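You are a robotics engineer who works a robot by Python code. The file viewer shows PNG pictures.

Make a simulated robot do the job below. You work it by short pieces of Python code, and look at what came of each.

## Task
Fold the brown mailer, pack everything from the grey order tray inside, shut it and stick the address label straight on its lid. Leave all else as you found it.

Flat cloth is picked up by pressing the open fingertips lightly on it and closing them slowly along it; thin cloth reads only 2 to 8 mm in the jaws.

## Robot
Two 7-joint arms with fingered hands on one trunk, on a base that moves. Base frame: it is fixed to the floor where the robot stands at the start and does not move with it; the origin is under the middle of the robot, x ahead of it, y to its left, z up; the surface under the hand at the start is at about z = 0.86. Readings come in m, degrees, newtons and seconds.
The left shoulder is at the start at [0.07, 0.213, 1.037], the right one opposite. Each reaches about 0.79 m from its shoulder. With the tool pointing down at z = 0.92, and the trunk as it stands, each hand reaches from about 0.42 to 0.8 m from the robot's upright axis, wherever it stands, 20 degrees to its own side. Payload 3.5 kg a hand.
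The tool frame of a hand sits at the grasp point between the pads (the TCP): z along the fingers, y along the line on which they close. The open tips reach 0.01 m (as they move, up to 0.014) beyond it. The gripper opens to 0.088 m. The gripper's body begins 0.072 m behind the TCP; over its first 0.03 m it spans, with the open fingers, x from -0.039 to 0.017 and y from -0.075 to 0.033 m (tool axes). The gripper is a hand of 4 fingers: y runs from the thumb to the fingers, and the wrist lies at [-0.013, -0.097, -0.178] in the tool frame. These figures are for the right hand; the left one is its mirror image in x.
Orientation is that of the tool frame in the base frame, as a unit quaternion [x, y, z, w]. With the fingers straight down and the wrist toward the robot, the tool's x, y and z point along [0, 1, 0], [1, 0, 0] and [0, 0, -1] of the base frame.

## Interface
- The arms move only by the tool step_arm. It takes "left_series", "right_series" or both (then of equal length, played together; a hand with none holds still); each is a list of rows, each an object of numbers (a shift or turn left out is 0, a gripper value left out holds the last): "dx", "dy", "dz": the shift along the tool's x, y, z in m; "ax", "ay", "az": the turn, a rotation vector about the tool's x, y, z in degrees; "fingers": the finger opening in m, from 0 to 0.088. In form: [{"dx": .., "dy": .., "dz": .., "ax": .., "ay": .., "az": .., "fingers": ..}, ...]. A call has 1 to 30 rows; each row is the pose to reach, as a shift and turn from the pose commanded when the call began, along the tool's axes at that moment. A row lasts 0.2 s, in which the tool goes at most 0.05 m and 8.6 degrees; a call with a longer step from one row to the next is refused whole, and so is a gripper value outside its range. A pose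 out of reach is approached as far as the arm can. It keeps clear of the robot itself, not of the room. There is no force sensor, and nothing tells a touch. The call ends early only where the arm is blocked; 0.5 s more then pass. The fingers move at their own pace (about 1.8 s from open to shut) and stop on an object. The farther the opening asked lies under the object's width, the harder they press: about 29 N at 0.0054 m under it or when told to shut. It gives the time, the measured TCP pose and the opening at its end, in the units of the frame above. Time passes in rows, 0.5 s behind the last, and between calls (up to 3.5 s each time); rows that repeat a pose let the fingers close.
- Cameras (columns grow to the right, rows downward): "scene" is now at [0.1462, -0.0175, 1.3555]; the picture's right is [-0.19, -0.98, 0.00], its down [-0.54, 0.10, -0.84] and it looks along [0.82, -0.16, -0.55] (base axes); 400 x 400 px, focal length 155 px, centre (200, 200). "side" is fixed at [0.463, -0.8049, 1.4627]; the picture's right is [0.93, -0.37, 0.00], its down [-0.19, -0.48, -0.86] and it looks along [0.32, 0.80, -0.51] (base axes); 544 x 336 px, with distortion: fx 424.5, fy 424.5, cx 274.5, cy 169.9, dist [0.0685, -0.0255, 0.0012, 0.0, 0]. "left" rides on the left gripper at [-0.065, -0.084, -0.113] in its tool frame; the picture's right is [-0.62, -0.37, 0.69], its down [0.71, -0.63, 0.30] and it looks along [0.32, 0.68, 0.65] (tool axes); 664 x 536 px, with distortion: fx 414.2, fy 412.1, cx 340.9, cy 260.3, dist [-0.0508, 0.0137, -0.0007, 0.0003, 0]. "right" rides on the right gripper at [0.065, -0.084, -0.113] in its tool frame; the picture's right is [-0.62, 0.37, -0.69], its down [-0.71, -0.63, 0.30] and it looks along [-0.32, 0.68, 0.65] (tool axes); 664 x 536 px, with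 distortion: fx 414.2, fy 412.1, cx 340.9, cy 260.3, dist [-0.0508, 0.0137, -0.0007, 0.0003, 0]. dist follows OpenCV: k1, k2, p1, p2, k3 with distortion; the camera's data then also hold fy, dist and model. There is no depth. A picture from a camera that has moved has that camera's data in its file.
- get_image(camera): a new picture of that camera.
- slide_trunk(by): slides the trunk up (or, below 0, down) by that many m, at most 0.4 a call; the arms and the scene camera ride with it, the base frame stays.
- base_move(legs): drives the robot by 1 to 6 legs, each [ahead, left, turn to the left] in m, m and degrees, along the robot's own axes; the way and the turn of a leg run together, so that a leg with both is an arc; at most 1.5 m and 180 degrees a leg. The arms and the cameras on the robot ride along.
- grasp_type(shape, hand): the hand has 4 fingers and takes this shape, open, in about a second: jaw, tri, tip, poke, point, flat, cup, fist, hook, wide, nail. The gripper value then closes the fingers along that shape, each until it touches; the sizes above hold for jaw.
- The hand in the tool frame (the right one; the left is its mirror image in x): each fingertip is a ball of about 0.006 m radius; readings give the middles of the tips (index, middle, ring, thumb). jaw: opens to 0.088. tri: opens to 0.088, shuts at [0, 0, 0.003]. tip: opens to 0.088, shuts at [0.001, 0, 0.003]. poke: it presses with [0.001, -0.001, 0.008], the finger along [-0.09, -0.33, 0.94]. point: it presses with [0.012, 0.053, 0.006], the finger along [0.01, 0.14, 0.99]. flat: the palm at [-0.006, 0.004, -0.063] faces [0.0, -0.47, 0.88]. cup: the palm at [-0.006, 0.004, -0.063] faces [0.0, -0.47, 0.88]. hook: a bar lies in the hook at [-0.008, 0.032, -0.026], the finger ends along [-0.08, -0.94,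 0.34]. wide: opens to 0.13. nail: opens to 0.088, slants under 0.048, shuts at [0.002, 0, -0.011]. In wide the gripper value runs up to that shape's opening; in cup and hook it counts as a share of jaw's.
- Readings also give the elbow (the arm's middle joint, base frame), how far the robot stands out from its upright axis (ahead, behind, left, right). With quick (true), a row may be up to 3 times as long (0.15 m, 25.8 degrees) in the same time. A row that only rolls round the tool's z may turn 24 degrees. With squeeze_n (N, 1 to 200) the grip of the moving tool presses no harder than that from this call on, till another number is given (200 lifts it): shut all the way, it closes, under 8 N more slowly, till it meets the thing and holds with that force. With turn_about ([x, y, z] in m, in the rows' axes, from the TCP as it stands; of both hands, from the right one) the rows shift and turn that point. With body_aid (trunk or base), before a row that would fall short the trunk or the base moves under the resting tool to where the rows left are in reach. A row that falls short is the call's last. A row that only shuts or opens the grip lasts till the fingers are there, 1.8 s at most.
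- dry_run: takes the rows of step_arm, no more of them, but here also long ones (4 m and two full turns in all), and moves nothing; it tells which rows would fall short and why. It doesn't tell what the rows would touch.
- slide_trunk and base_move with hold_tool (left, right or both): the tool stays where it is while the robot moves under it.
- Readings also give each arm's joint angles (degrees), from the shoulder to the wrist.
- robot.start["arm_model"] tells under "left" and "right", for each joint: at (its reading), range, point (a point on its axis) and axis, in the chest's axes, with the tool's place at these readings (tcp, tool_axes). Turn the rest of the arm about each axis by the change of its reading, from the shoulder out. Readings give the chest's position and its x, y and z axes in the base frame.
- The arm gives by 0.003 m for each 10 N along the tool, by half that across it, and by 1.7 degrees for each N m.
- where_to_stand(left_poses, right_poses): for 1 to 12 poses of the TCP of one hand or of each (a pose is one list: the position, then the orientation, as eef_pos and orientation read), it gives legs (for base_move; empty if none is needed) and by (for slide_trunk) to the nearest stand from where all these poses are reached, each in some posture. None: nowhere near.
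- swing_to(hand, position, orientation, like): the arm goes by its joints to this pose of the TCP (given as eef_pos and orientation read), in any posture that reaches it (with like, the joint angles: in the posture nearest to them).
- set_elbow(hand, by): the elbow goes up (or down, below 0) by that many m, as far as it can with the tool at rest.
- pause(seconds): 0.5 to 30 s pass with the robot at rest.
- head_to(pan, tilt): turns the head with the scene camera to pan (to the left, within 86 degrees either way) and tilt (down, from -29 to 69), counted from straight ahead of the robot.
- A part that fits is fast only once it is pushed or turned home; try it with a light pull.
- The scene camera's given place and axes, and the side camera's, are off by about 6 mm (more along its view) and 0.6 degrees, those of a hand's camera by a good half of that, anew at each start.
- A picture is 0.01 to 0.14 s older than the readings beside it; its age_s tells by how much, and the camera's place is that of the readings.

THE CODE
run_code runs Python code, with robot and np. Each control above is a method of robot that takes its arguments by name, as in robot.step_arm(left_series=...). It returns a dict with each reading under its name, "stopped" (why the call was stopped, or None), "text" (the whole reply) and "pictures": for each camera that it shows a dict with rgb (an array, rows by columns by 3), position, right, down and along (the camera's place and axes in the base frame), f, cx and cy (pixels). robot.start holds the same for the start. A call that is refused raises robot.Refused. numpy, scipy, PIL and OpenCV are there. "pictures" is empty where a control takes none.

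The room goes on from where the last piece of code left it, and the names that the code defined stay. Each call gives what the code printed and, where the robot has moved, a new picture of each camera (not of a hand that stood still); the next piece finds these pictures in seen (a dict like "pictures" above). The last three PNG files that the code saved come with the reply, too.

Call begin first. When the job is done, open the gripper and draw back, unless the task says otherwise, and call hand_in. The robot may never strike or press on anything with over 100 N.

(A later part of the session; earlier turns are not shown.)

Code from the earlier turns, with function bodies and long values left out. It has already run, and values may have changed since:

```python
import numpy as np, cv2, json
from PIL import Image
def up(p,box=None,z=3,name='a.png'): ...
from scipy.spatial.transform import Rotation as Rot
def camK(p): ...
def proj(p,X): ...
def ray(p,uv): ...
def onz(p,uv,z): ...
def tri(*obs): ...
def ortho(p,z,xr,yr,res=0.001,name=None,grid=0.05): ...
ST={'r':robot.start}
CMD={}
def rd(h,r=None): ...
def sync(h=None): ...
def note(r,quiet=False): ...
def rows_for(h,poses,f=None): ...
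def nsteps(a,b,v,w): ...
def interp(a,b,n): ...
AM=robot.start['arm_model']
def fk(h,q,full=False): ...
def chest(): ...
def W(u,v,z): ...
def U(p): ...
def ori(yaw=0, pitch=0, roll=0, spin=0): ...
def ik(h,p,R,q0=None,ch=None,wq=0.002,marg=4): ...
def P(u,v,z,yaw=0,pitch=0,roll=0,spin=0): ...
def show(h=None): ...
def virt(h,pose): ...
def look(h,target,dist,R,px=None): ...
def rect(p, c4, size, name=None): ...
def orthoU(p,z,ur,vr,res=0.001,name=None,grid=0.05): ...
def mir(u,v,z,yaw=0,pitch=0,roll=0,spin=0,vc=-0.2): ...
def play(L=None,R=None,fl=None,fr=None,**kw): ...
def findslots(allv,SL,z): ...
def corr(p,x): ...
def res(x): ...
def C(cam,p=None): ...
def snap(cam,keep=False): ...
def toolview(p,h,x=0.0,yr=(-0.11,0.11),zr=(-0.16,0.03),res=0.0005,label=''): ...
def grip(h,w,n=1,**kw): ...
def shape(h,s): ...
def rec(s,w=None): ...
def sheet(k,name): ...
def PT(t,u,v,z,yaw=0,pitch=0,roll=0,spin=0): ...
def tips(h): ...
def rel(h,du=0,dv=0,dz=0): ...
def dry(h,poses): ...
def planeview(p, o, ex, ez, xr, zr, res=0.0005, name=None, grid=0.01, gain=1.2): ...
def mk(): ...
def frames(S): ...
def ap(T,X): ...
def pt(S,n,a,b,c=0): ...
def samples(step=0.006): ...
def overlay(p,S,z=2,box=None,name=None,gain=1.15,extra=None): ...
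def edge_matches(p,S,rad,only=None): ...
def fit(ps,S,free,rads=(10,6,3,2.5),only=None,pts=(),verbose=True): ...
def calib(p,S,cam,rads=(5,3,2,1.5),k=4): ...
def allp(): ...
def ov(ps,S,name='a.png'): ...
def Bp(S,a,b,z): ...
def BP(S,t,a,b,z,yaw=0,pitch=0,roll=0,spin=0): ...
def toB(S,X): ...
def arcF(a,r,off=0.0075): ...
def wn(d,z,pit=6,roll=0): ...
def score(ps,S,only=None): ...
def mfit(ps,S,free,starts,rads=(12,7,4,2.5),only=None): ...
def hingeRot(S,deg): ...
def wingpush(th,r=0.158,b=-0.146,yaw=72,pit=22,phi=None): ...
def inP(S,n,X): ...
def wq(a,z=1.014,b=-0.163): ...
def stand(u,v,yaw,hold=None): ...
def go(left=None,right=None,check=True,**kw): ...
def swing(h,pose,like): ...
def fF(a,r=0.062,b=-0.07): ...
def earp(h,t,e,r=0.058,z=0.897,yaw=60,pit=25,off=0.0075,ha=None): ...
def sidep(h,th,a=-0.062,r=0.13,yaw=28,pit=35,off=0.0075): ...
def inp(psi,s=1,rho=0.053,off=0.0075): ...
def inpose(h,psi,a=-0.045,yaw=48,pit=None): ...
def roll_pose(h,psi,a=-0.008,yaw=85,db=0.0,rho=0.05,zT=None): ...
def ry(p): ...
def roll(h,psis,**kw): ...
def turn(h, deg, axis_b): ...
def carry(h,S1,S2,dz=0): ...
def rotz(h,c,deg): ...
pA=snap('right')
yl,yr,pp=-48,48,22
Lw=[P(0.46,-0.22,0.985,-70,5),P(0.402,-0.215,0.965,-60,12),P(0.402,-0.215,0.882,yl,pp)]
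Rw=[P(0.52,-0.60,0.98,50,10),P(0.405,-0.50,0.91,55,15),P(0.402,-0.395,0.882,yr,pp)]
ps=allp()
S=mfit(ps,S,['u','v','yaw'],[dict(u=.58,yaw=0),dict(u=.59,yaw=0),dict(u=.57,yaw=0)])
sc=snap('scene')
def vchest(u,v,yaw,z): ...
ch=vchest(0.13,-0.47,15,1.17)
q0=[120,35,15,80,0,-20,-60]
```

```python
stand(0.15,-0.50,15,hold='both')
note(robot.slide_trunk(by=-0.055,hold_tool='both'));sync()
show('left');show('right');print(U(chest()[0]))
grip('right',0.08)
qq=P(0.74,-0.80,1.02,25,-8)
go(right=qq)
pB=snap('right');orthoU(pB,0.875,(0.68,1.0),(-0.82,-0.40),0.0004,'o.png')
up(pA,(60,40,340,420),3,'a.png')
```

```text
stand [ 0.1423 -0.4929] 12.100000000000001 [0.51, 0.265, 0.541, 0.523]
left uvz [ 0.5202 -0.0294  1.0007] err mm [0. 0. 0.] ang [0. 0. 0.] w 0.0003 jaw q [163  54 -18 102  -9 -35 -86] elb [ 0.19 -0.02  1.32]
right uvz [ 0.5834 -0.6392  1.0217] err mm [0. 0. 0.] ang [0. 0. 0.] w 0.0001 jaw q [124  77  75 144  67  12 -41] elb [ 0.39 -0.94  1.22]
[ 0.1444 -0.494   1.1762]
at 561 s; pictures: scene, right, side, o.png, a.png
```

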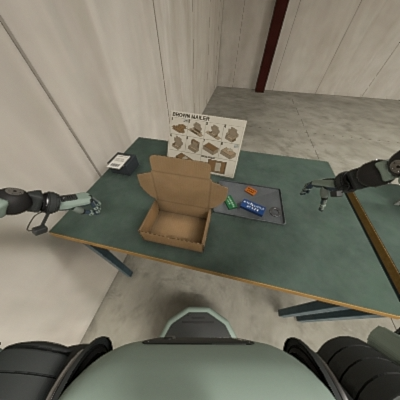

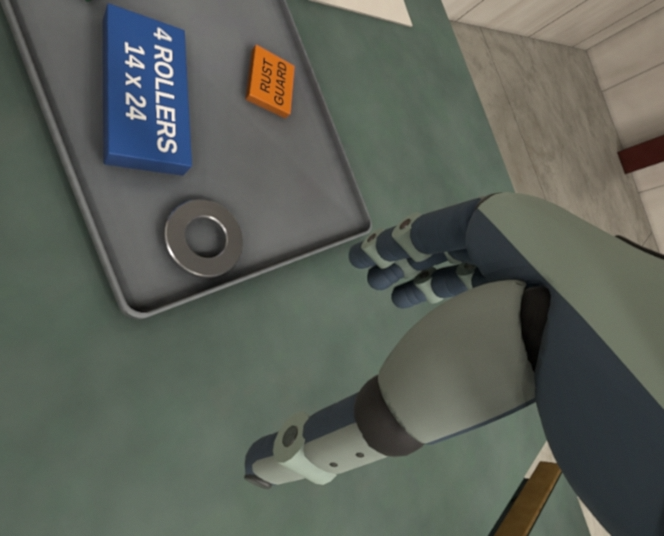

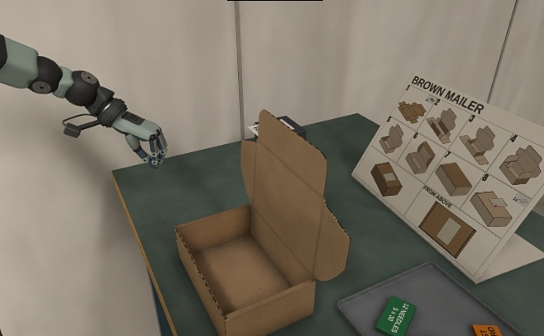

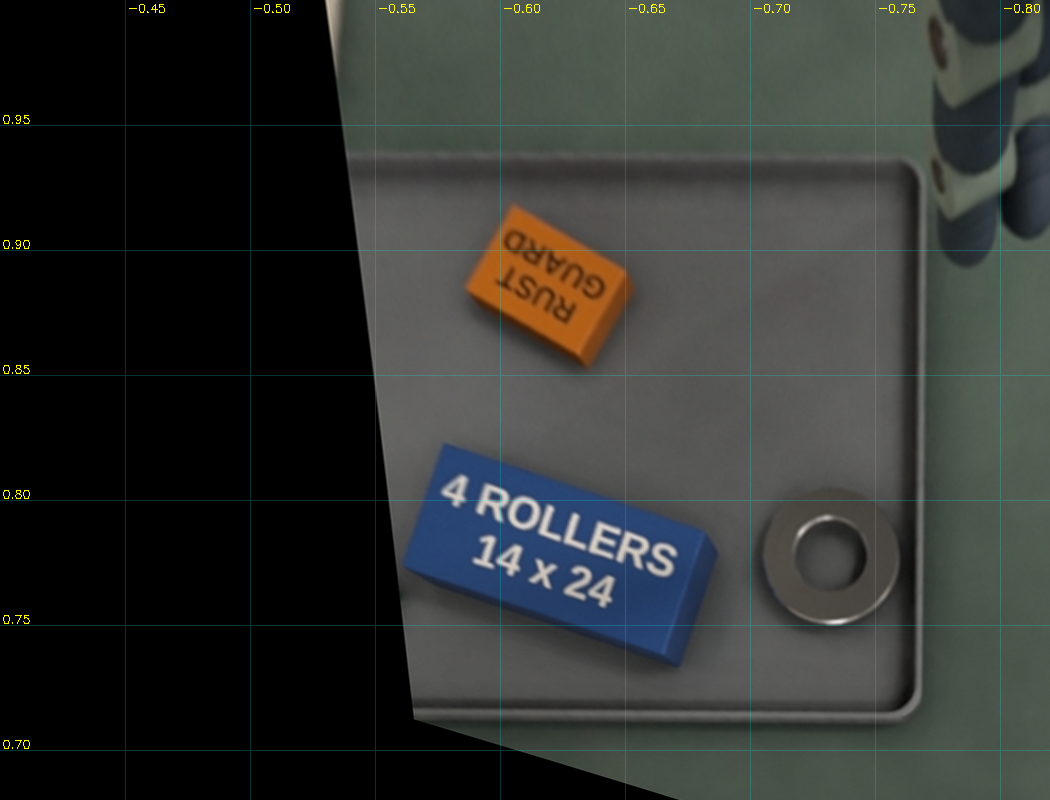

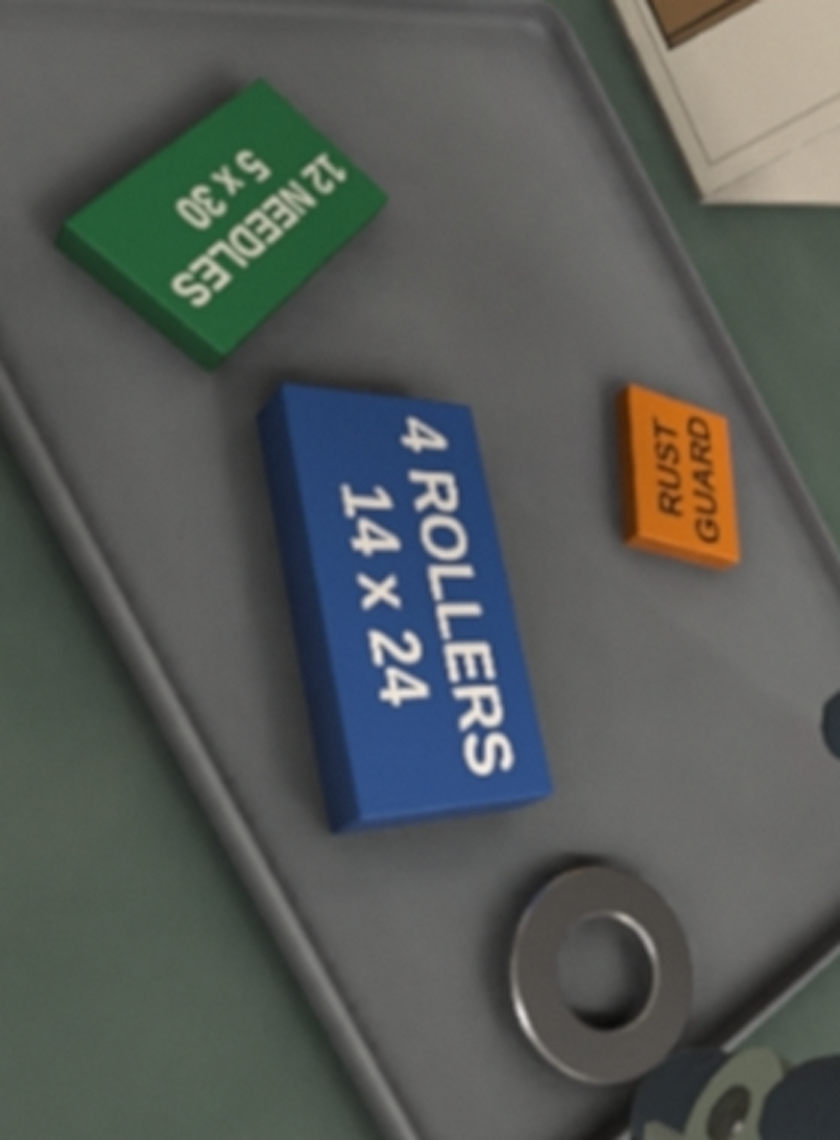

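```python
def o2(p,c,r): return proj(p,W(1.0-r*0.0004,-0.40-c*0.0004,0.875))
def t2(a,b):
    X,e=tri((pA,o2(pA,*a)),(pB,o2(pB,*b)));return U(X),e
for n,A_,B_ in [('blue',[(445,440),(707,528),(668,650),(405,562),(667,671)],[(443,443),(702,530),(663,652),(404,563),(679,667)]),('orange',[(508,204),(621,270),(575,352),(460,286),(574,370)],[(513,205),(626,271),(581,353),(466,287),(588,368)]),('ring',[(824,557)],[(831,555)])]:
    for a,b in zip(A_,B_): print(n,*t2(a,b))
print(U(pA['position']),U(pB['position']))
sd=snap('side');up(sd,(330,250,544,336),5,'a.png')
```

```text
blue [ 0.8212 -0.5791  0.8779] [0.0003, 0.0003]
blue [ 0.7853 -0.6825  0.88  ] [0.0, 0.0]
blue [ 0.7375 -0.6672  0.88  ] [0.0, 0.0]
blue [ 0.7743 -0.5625  0.8763] [0.0001, 0.0001]
blue [ 0.7373 -0.6669  0.8626] [0.0002, 0.0002]
orange [ 0.9227 -0.6024  0.8709] [0.0003, 0.0003]
orange [ 0.8961 -0.6482  0.8707] [0.0004, 0.0004]
orange [ 0.8634 -0.6295  0.87  ] [0.0005, 0.0005]
orange [ 0.89   -0.5827  0.8702] [0.0004, 0.0004]
orange [ 0.8639 -0.6279  0.8613] [0.0005, 0.0005]
ring [ 0.7817 -0.7313  0.8677] [0.0002, 0.0002]
[ 0.6011 -0.6672  1.1481] [ 0.6504 -0.7695  1.1384]
at 561 s; pictures: a.png
```

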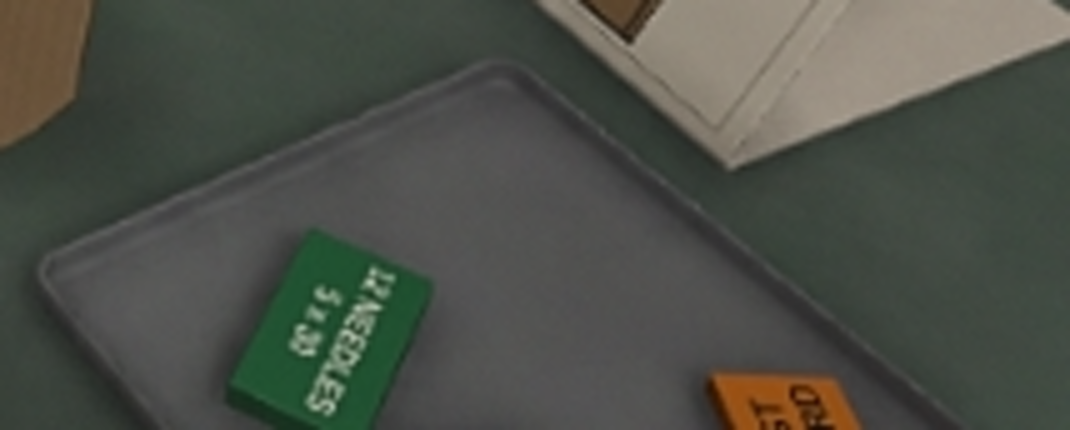

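```python
GV=np.array([-0.004,0,0])
grip('right',0.072)
go(right=[PT(GV,0.7796,-0.6228,0.97,-18.3),PT(GV,0.7796,-0.6228,0.905,-18.3)])
show('right')
def fixpos(h,pose,**kw):
    # command so that the measured pose equals pose (in x,y)
    e=np.array(ST['r'][h+'_eef_pos'])-CMD[h][0];e[2]=0
    go(**{h:(pose[0]-e,pose[1])},**kw)
fixpos('right',PT(GV,0.7796,-0.6228,0.876,-18.3),v=0.01)
show('right');print(np.array(tips('right')))
```

```text
right uvz [ 0.7803 -0.6185  0.9037] err mm [-0.6  0.5 -1.3] ang [-0.1  0.1  0.4] w 0.0702 jaw q [104  33  61  86  64  24  -7] elb [ 0.54 -0.77  1.23]
right uvz [ 0.7813 -0.6182  0.8769] err mm [-0.1  1.3  0.9] ang [-0.1  0.1  0.4] w 0.0702 jaw q [100  32  59  84  61  26  -8] elb [ 0.54 -0.76  1.21]
[[ 0.8228 -0.6266  0.8739]
 [ 0.8177 -0.6408  0.8736]
 [ 0.8139 -0.6537  0.8763]
 [ 0.7417 -0.6053  0.8752]]
at 566 s; pictures: scene, right, side
```

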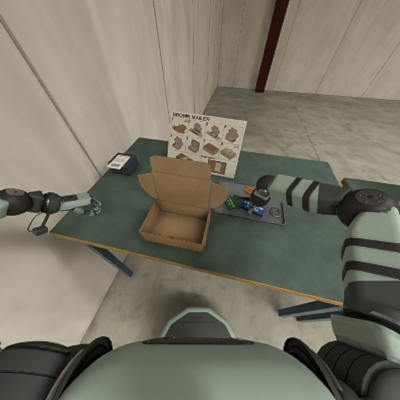

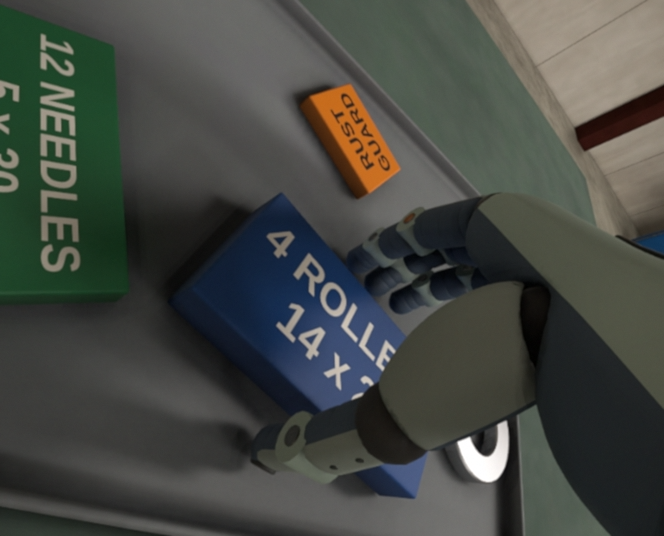

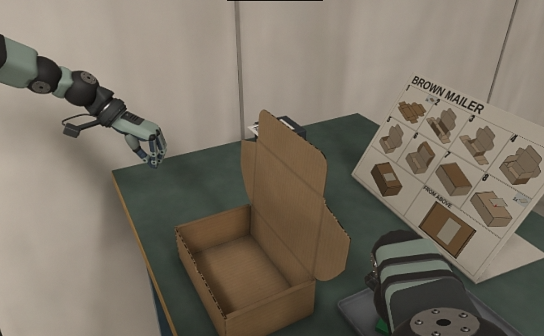

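```python
go(right=rel('right',dz=-0.0025),v=0.005)
grip('right',0.03,squeeze_n=12);note(robot.pause(seconds=0.5))
show('right');print(np.array(tips('right')))
go(right=rel('right',dz=0.03),v=0.008)
show('right')
```

```text
right uvz [ 0.782  -0.6191  0.8741] err mm [0.6 0.4 0.6] ang [-0.1  0.1  0.2] w 0.0459 jaw q [100  32  59  84  60  26  -8] elb [ 0.54 -0.76  1.21]
[[ 0.811  -0.6235  0.8705]
 [ 0.807  -0.6373  0.8706]
 [ 0.8019 -0.6496  0.8727]
 [ 0.7519 -0.6096  0.8719]]
right uvz [ 0.7815 -0.618   0.9029] err mm [ 0.   1.5 -0.6] ang [-0.1  0.1  0.2] w 0.0458 jaw q [104  32  60  86  64  24  -7] elb [ 0.54 -0.77  1.23]
at 570 s; pictures: scene, right, side
```

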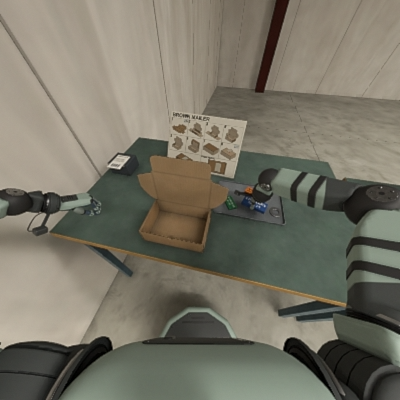

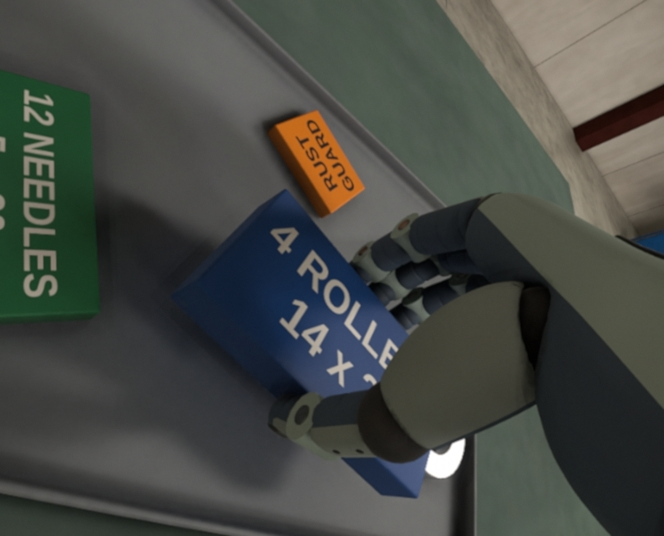

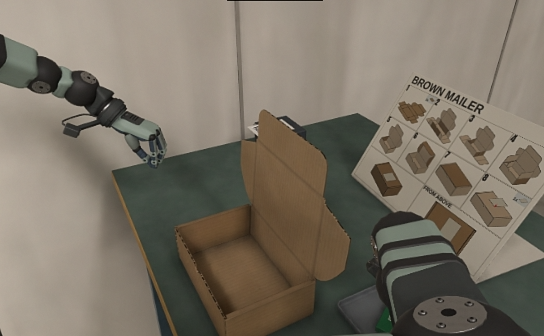

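```python
wp=[PT(GV,0.77,-0.63,0.975,-10),PT(GV,0.68,-0.63,0.98,35),PT(GV,0.59,-0.52,0.985,78),BP(S,GV,0.003,-0.05,0.985,88),BP(S,GV,0.01,0.05,0.975,89)]
dry('right',wp+[BP(S,GV,0.01,0.05,0.875,89)])
go(right=wp,v=0.02)
show('right')
ps=allp();S=fit(ps,S,['u','v','yaw','lid'],(6,4,2.5));ov(ps,S,'ov.png')
```

```text
every row is in reach
right fingertips at the last pose, as now bent (base frame): [[0.614, -0.158, 0.873], [0.628, -0.156, 0.873], [0.642, -0.155, 0.875], [0.625, -0.217, 0.874]]
right uvz [ 0.5961 -0.2536  0.9736] err mm [-1.8  1.3 -1.4] ang [-0.1 -0.1 -0.1] w 0.0455 jaw q [106   2  72  79  37 -15 -78] elb [ 0.53 -0.61  1.25]
{'u': 0.5929, 'v': -0.3046, 'yaw': -0.3, 'lid': -1.4} n 1070 med 0.58
at 578 s; pictures: scene, right, side, ov.png
```

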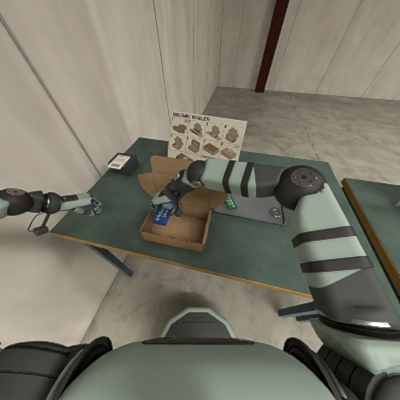

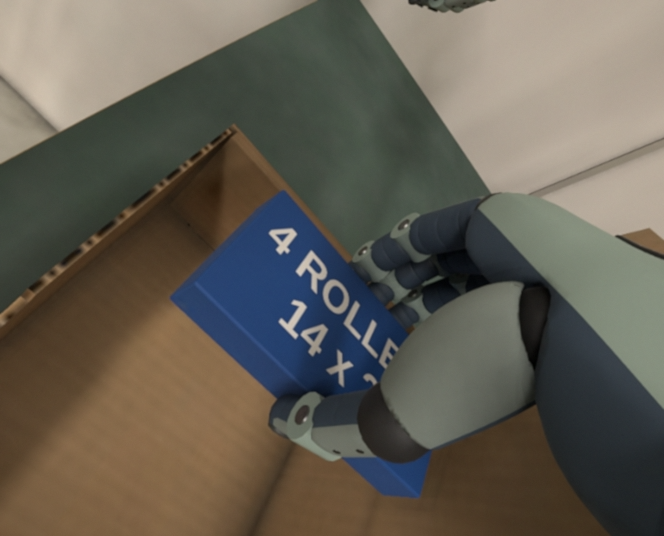

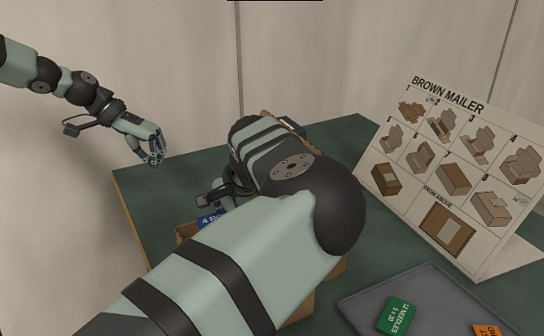

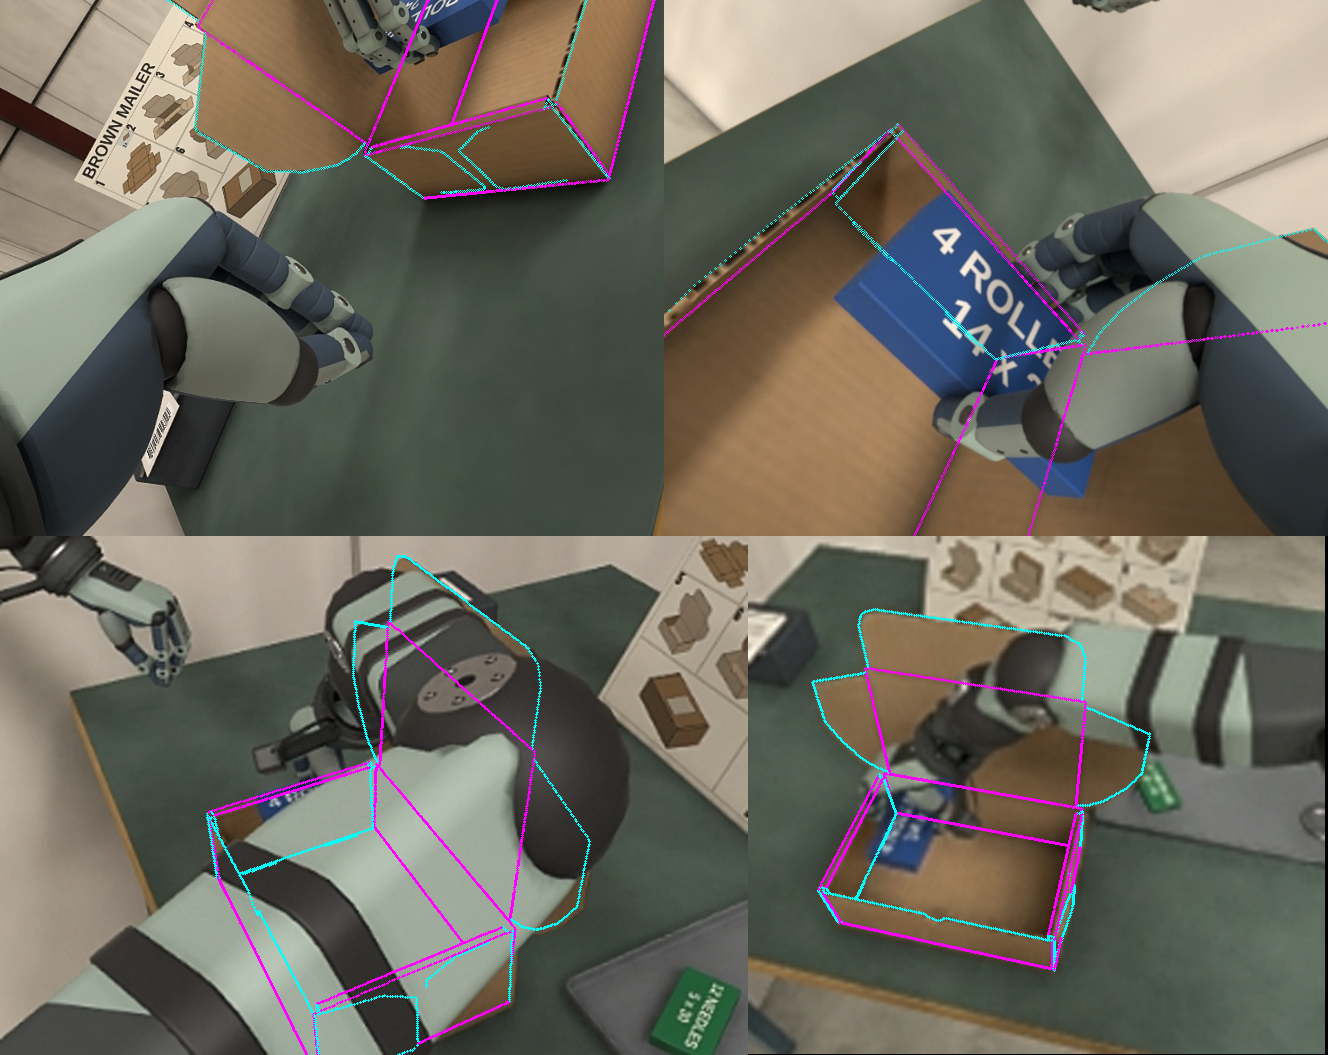

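```python
go(right=BP(S,GV,0.01,0.05,0.90,89),v=0.015)
go(right=BP(S,GV,0.01,0.05,0.8745,89),v=0.006)
show('right')
grip('right',0.062)
go(right=BP(S,GV,0.005,0.048,0.975,88),v=0.015)
show('right')
```

```text
right uvz [ 0.5981 -0.2545  0.8747] err mm [-1.   0.   0.2] ang [-0.1  0.   0.1] w 0.0457 jaw q [ 95   0  64  74  28 -10 -83] elb [ 0.54 -0.6   1.19]
right uvz [ 0.5918 -0.2549  0.9752] err mm [-2.3  1.5  0.2] ang [-0.  -0.1  0. ] w 0.0635 jaw q [107   2  70  81  36 -14 -76] elb [ 0.53 -0.61  1.26]
at 585 s; pictures: scene, right, side
```

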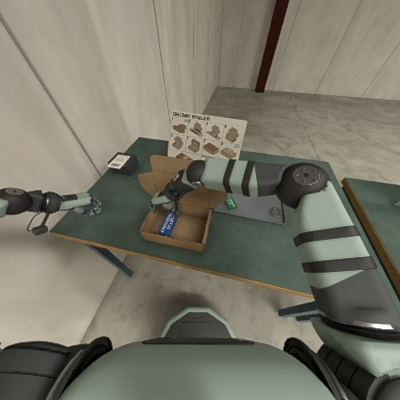

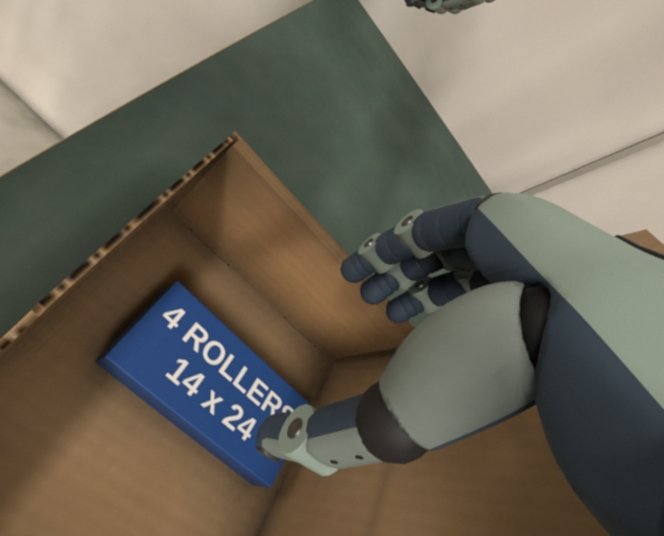

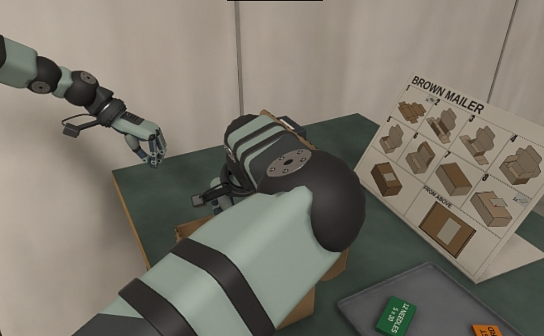

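```python
wp=[BP(S,GV,0.0,-0.05,0.985,88),PT(GV,0.60,-0.56,0.985,85),PT(GV,0.70,-0.62,0.97,100),PT(GV,0.788,-0.58,0.95,115,0,-5),PT(GV,0.788,-0.514,0.915,118.5,0,-5)]
dry('right',wp+[PT(GV,0.788,-0.514,0.874,118.5,0,-5)])
go(right=wp,v=0.025)
show('right');pC=snap('right');orthoU(pC,0.875,(0.72,0.88),(-0.60,-0.43),0.0002,'o.png',0.01);print(np.array(tips('right')))
```

```text
every row is in reach
right fingertips at the last pose, as now bent (base frame): [[0.813, -0.397, 0.871], [0.824, -0.388, 0.871], [0.835, -0.38, 0.876], [0.859, -0.454, 0.871]]
right uvz [ 0.7848 -0.5147  0.9145] err mm [ 0.3  1.2 -0.2] ang [-0.2  0.2 -0.1] w 0.0635 jaw q [  93   10   41   26   24  -78 -134] elb [ 0.55 -0.66  1.17]
[[ 0.762  -0.4842  0.911 ]
 [ 0.7756 -0.4775  0.9105]
 [ 0.7875 -0.471   0.9161]
 [ 0.8023 -0.5481  0.9119]]
at 591 s; pictures: scene, right, side, o.png
```

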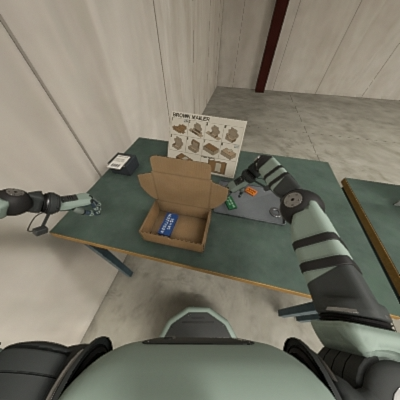

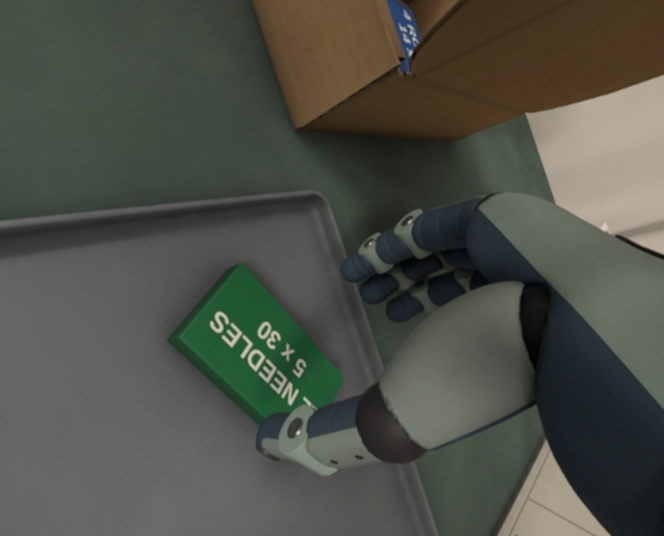

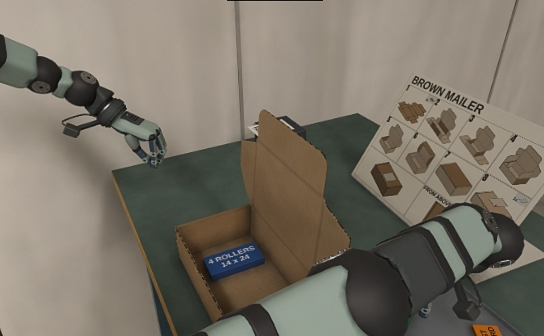

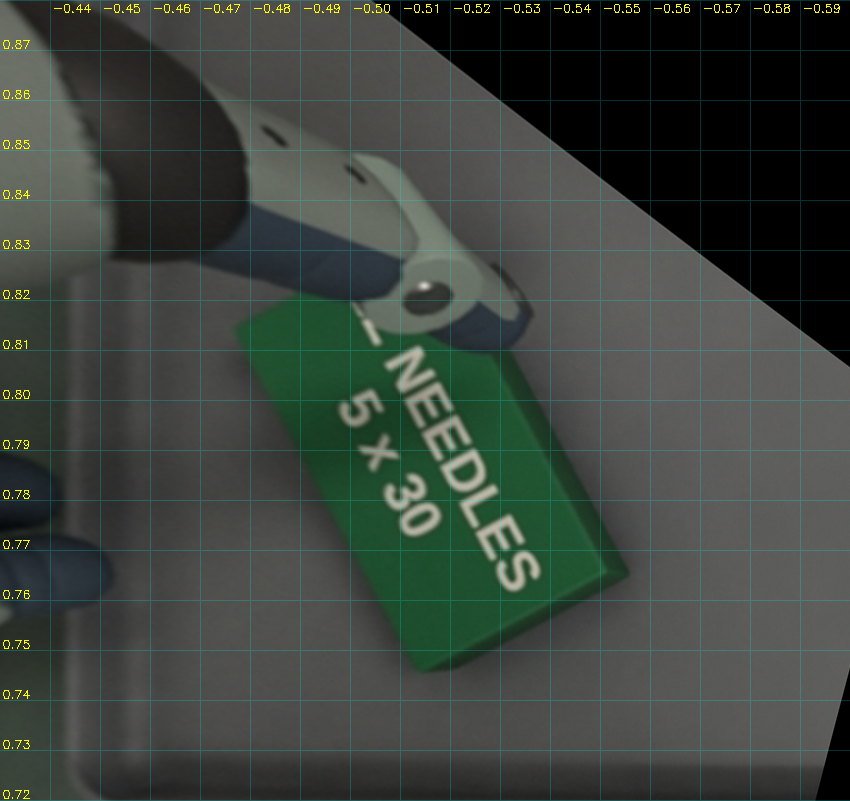

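```python
fixpos('right',PT(GV,0.790,-0.514,0.8745,118.5,0,-5),v=0.01)
show('right');print(np.array(tips('right')))
grip('right',0.02,squeeze_n=10);note(robot.pause(seconds=0.5))
show('right');print(np.array(tips('right')))
go(right=rel('right',dz=0.03),v=0.008)
show('right')
```

```text
right uvz [ 0.7876 -0.5168  0.8738] err mm [ 1.3  0.3 -0.4] ang [-0.2  0.2 -0.2] w 0.0635 jaw q [  83    7   37   12    7  -82 -122] elb [ 0.55 -0.64  1.12]
[[ 0.7648 -0.4862  0.8703]
 [ 0.7785 -0.4795  0.8698]
 [ 0.7904 -0.473   0.8754]
 [ 0.805  -0.5502  0.8712]]
right uvz [ 0.7871 -0.5166  0.8765] err mm [0.9 0.4 2.3] ang [-0.   0.2 -0.1] w 0.0368 jaw q [  83    7   37   12    7  -82 -122] elb [ 0.54 -0.64  1.12]
[[ 0.7718 -0.4983  0.8725]
 [ 0.7846 -0.4903  0.8734]
 [ 0.7961 -0.4852  0.8772]
 [ 0.8011 -0.5412  0.8732]]
right uvz [ 0.786  -0.5168  0.9053] err mm [-0.2  0.2  1.1] ang [-0.2  0.2 -0.1] w 0.0368 jaw q [  93   11   39   27   15  -77 -127] elb [ 0.55 -0.66  1.17]
at 595 s; pictures: scene, right, side
```

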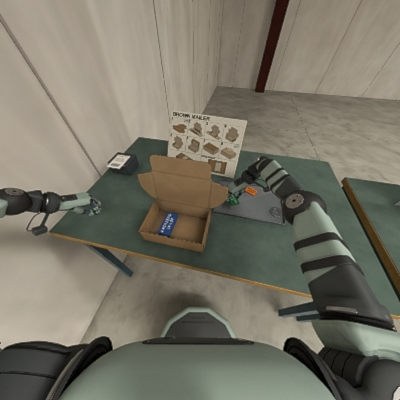

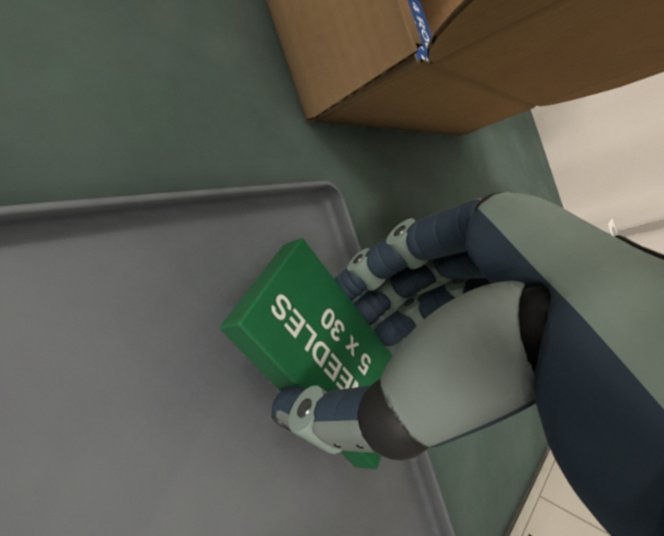

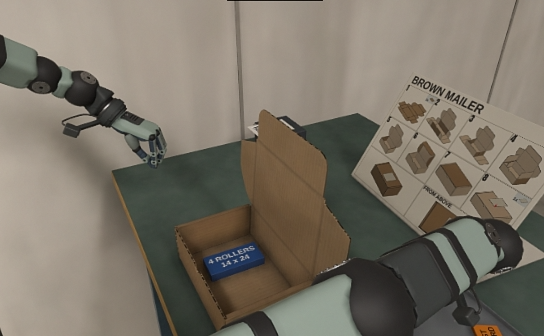

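```python
wp=[PT(GV,0.785,-0.58,0.95,115,0,-5),PT(GV,0.70,-0.62,0.97,100,0,-5),PT(GV,0.595,-0.55,0.985,88,0,-5),BP(S,GV,0.003,-0.05,0.985,89,0,-5),BP(S,GV,0.012,0.048,0.975,89,0,-5)]
dry('right',wp+[BP(S,GV,0.012,0.048,0.894,89,0,-5)])
go(right=wp,v=0.02)
go(right=BP(S,GV,0.012,0.048,0.915,89,0,-5),v=0.015)
go(right=BP(S,GV,0.012,0.048,0.8935,89,0,-5),v=0.006)
show('right')
grip('right',0.062)
go(right=BP(S,GV,0.005,0.046,0.98,88,0,-5),v=0.015)
```

```text
every row is in reach
right fingertips at the last pose, as now bent (base frame): [[0.618, -0.164, 0.89], [0.633, -0.162, 0.891], [0.646, -0.161, 0.896], [0.628, -0.215, 0.891]]
right uvz [ 0.5994 -0.2567  0.895 ] err mm [-1.7 -0.1  1.8] ang [-0.1 -0.2  0.1] w 0.0368 jaw q [103  -2  57  81  22  -6 -77] elb [ 0.53 -0.6   1.23]
at 608 s; pictures: scene, right, side
```

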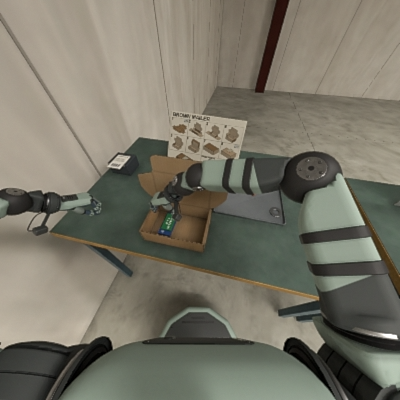

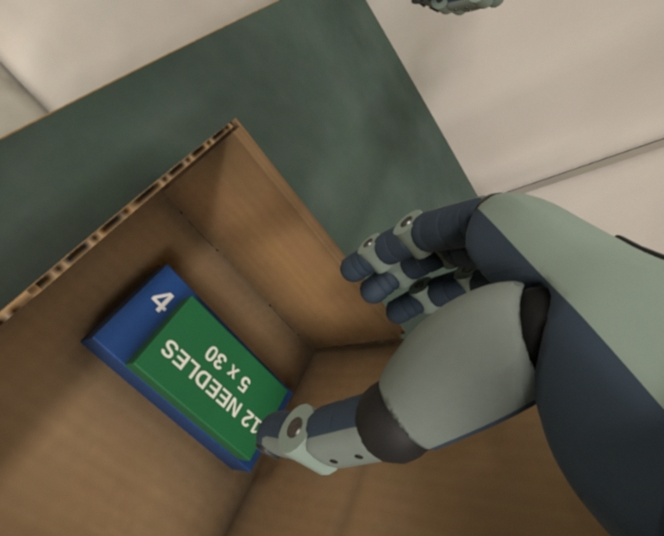

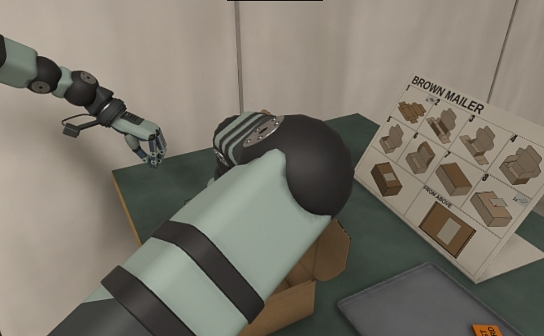

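```python
GV2=np.array([-0.001,0,0])
wp=[BP(S,GV,0.0,-0.05,0.985,88),PT(GV,0.60,-0.56,0.985,80),PT(GV,0.70,-0.68,0.97,40),PT(GV2,0.781,-0.731,0.93,15)]
go(right=wp,v=0.03,fr=0.074)
show('right');pC=snap('right');orthoU(pC,0.87,(0.72,0.85),(-0.79,-0.66),0.00015,'o.png',0.01);print(np.array(tips('right')))
```

```text
right uvz [ 0.7796 -0.7285  0.9304] err mm [-1.1  1.5  0.4] ang [0.1 0.3 0.1] w 0.0753 jaw q [119  57  42  92  35   4 -59] elb [ 0.47 -0.89  1.25]
[[ 0.8202 -0.7126  0.9252]
 [ 0.8233 -0.7256  0.927 ]
 [ 0.8275 -0.7405  0.93  ]
 [ 0.7366 -0.7397  0.927 ]]
at 614 s; pictures: scene, right, side, o.png
```

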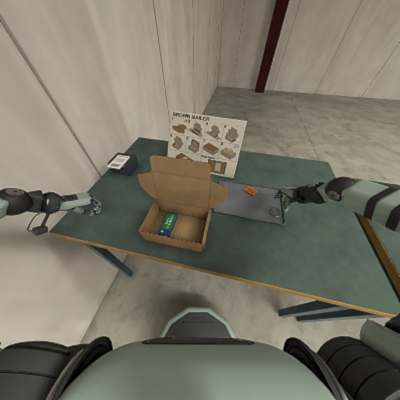

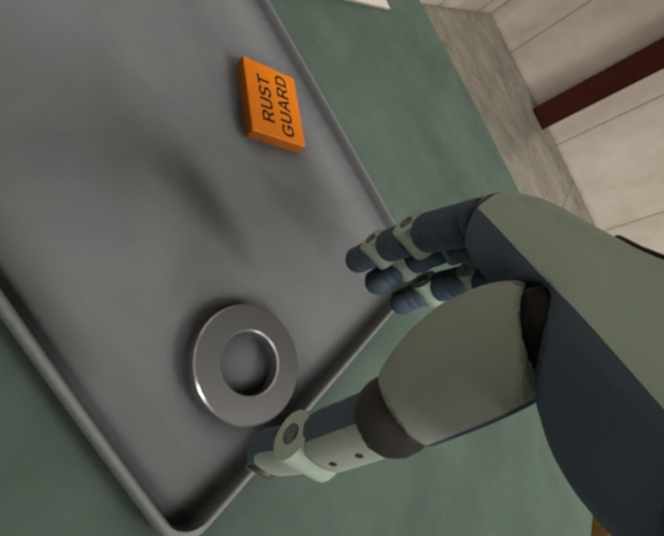

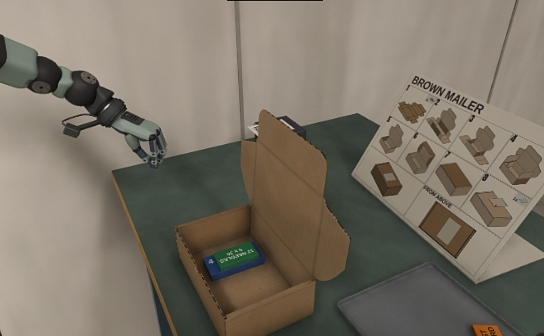

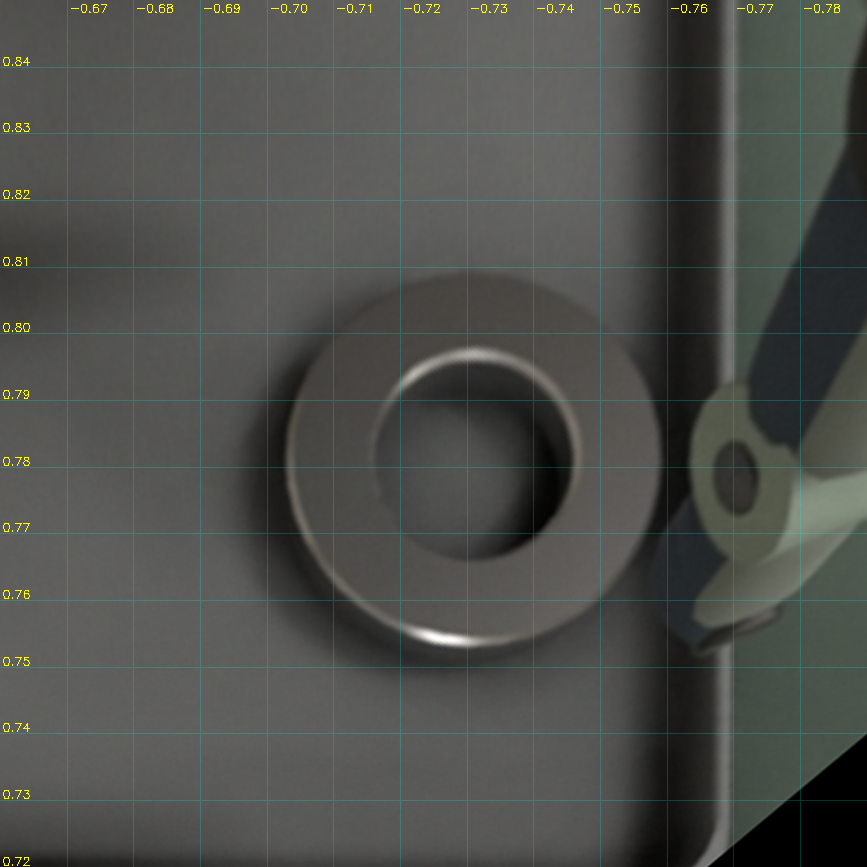

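```python
go(right=PT(GV2,0.7812,-0.731,0.89,15),v=0.015)
fixpos('right',PT(GV2,0.7812,-0.731,0.8725,15),v=0.006)
show('right');print(np.array(tips('right')))
grip('right',0.03,squeeze_n=12);note(robot.pause(seconds=0.5))
show('right');print(np.array(tips('right')))
go(right=rel('right',dz=0.03),v=0.006)
show('right');print(np.array(tips('right')))
```

```text
right uvz [ 0.7809 -0.7308  0.8727] err mm [ 0.1 -0.6  0.2] ang [0.1 0.2 0.1] w 0.0748 jaw q [111  56  42  89  27   7 -60] elb [ 0.48 -0.88  1.22]
[[ 0.8214 -0.7149  0.8676]
 [ 0.8245 -0.7278  0.8694]
 [ 0.8288 -0.7427  0.8724]
 [ 0.7379 -0.742   0.8692]]
right uvz [ 0.7802 -0.7295  0.8741] err mm [-0.6  0.6  1.6] ang [0.1 0.3 0.1] w 0.0484 jaw q [111  56  42  89  27   7 -60] elb [ 0.48 -0.88  1.22]
[[ 0.8091 -0.7167  0.871 ]
 [ 0.8133 -0.7309  0.8708]
 [ 0.8094 -0.7474  0.8742]
 [ 0.7496 -0.7369  0.8711]]
right uvz [ 0.7798 -0.7299  0.9028] err mm [-1.   0.3  0.3] ang [0.2 0.3 0.1] w 0.0412 jaw q [116  57  42  91  31   5 -59] elb [ 0.47 -0.88  1.23]
[[ 0.805  -0.7164  0.8997]
 [ 0.8081 -0.733   0.8998]
 [ 0.8071 -0.7466  0.9018]
 [ 0.7523 -0.7372  0.8995]]
at 619 s; pictures: scene, right, side
```

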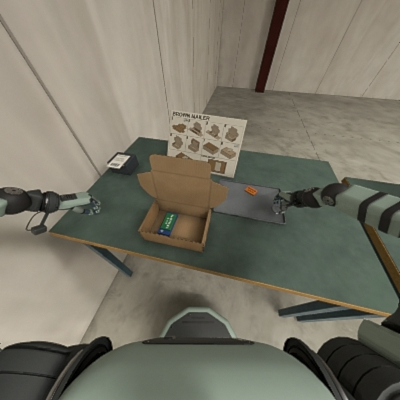

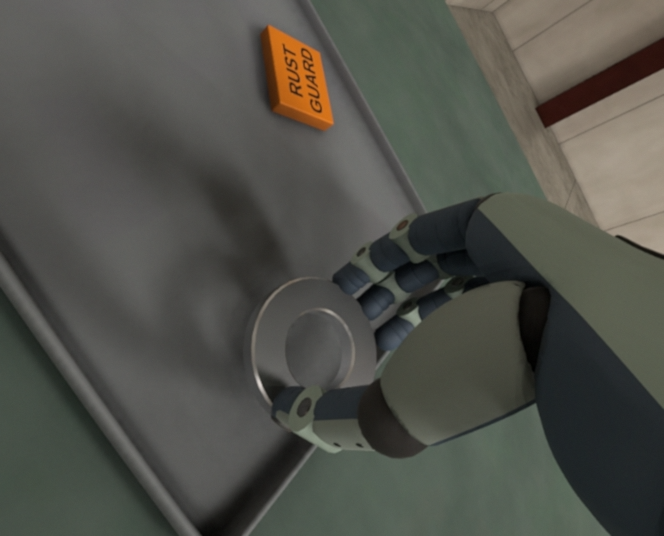

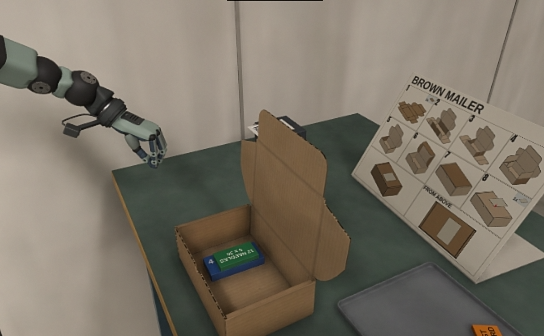

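```python
pC=snap('right')
for z in (0.872,0.88,0.89,0.895,0.90): print(z,proj(pC,W(0.780,-0.731,z)).round(),np.linalg.norm(proj(pC,W(0.780+.028*.5,-0.731-.028*.87,z))-proj(pC,W(0.780-.028*.5,-0.731+.028*.87,z))).round())
up(pC,(180,220,440,470),4,'a.png')
orthoU(pC,0.895,(0.72,0.85),(-0.79,-0.66),0.00015,'o.png',0.01)
up(snap('scene'),(240,170,320,230),10,'b.png')
```

```text
0.872 [287. 357.] 119.0
0.88 [299. 354.] 122.0
0.89 [315. 351.] 125.0
0.895 [323. 348.] 126.0
0.9 [332. 346.] 128.0
at 619 s; pictures: a.png, o.png, b.png
```

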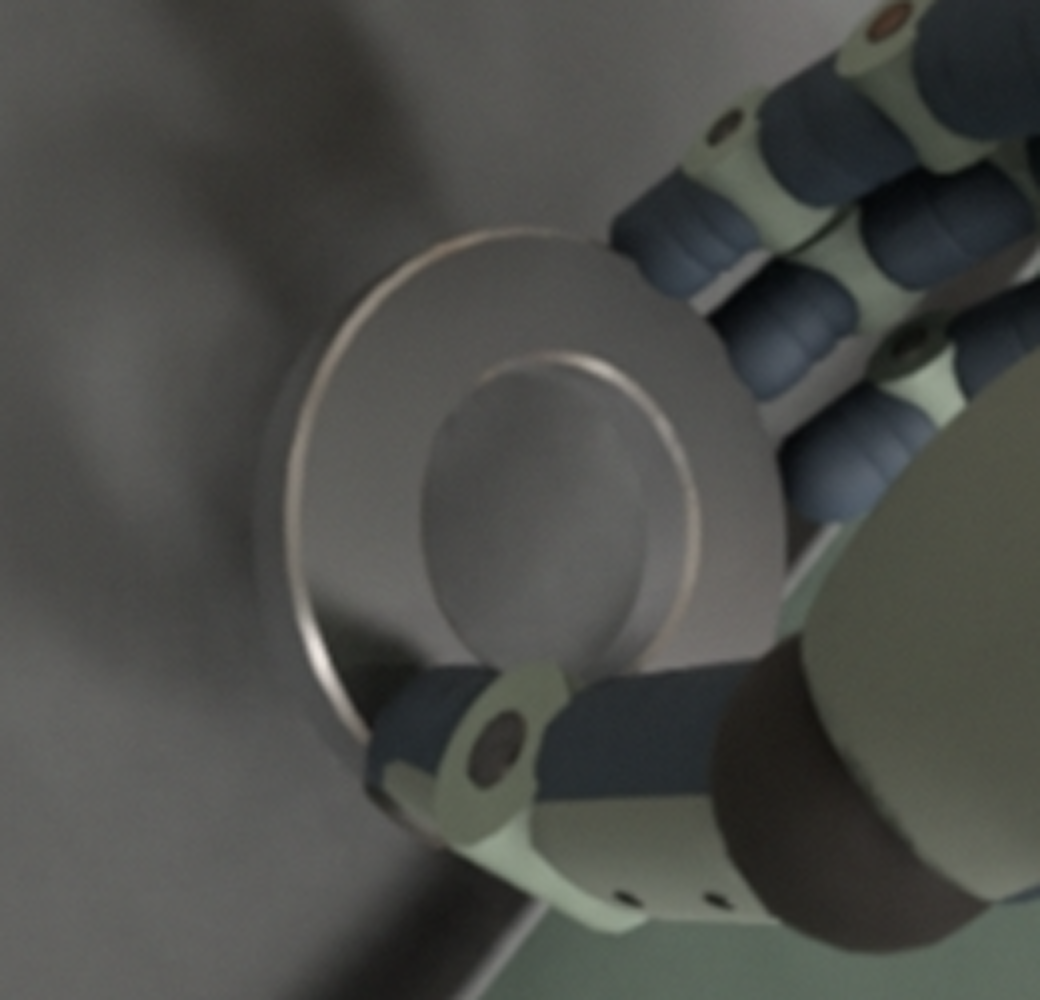

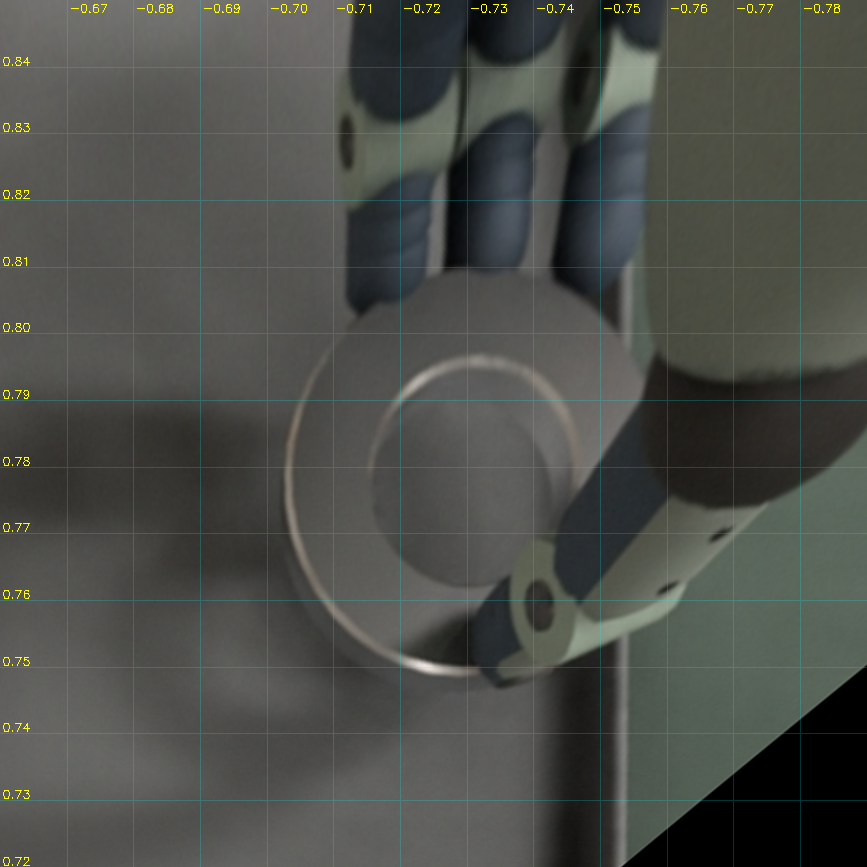

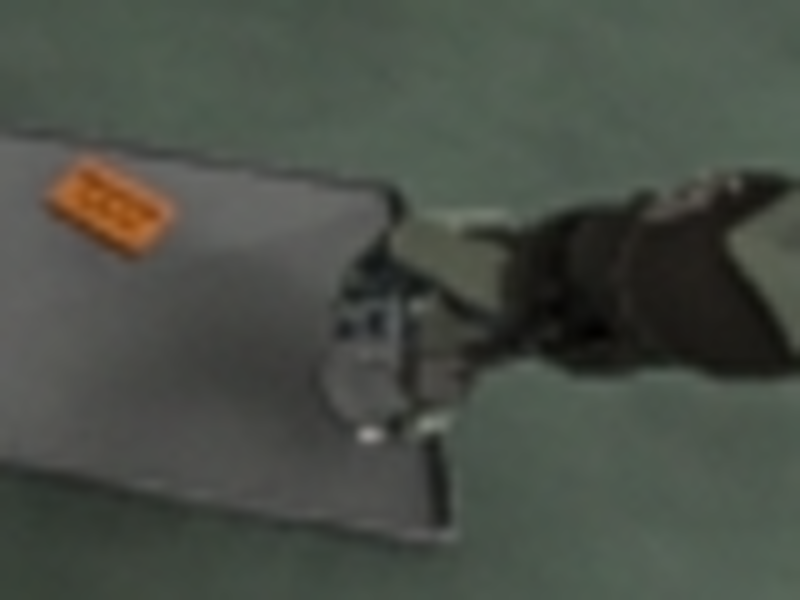

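```python
go(right=PT(GV2,0.7812,-0.728,0.885,15),v=0.006)
p1=snap('right');show('right')
go(right=PT(GV2,0.7812,-0.725,0.8755,15),v=0.004)
p2=snap('right');show('right')
grip('right',0.07)
go(right=rel('right',dz=0.04),v=0.01)
pC=snap('right');orthoU(pC,0.871,(0.72,0.85),(-0.79,-0.66),0.00015,'o.png',0.01)
Image.fromarray(np.hstack([p1['rgb'],p2['rgb']])).save('a.png')
```

```text
right uvz [ 0.7803 -0.7259  0.8855] err mm [-0.6  1.1  0.5] ang [0.1 0.3 0.1] w 0.0412 jaw q [113  56  42  90  29   6 -59] elb [ 0.48 -0.88  1.23]
right uvz [ 0.7808 -0.7233  0.8803] err mm [-0.1  0.7  4.8] ang [-0.   0.2  0.1] w 0.0407 jaw q [112  55  42  89  28   6 -59] elb [ 0.48 -0.88  1.22]
at 624 s; pictures: scene, right, side, o.png, a.png
```

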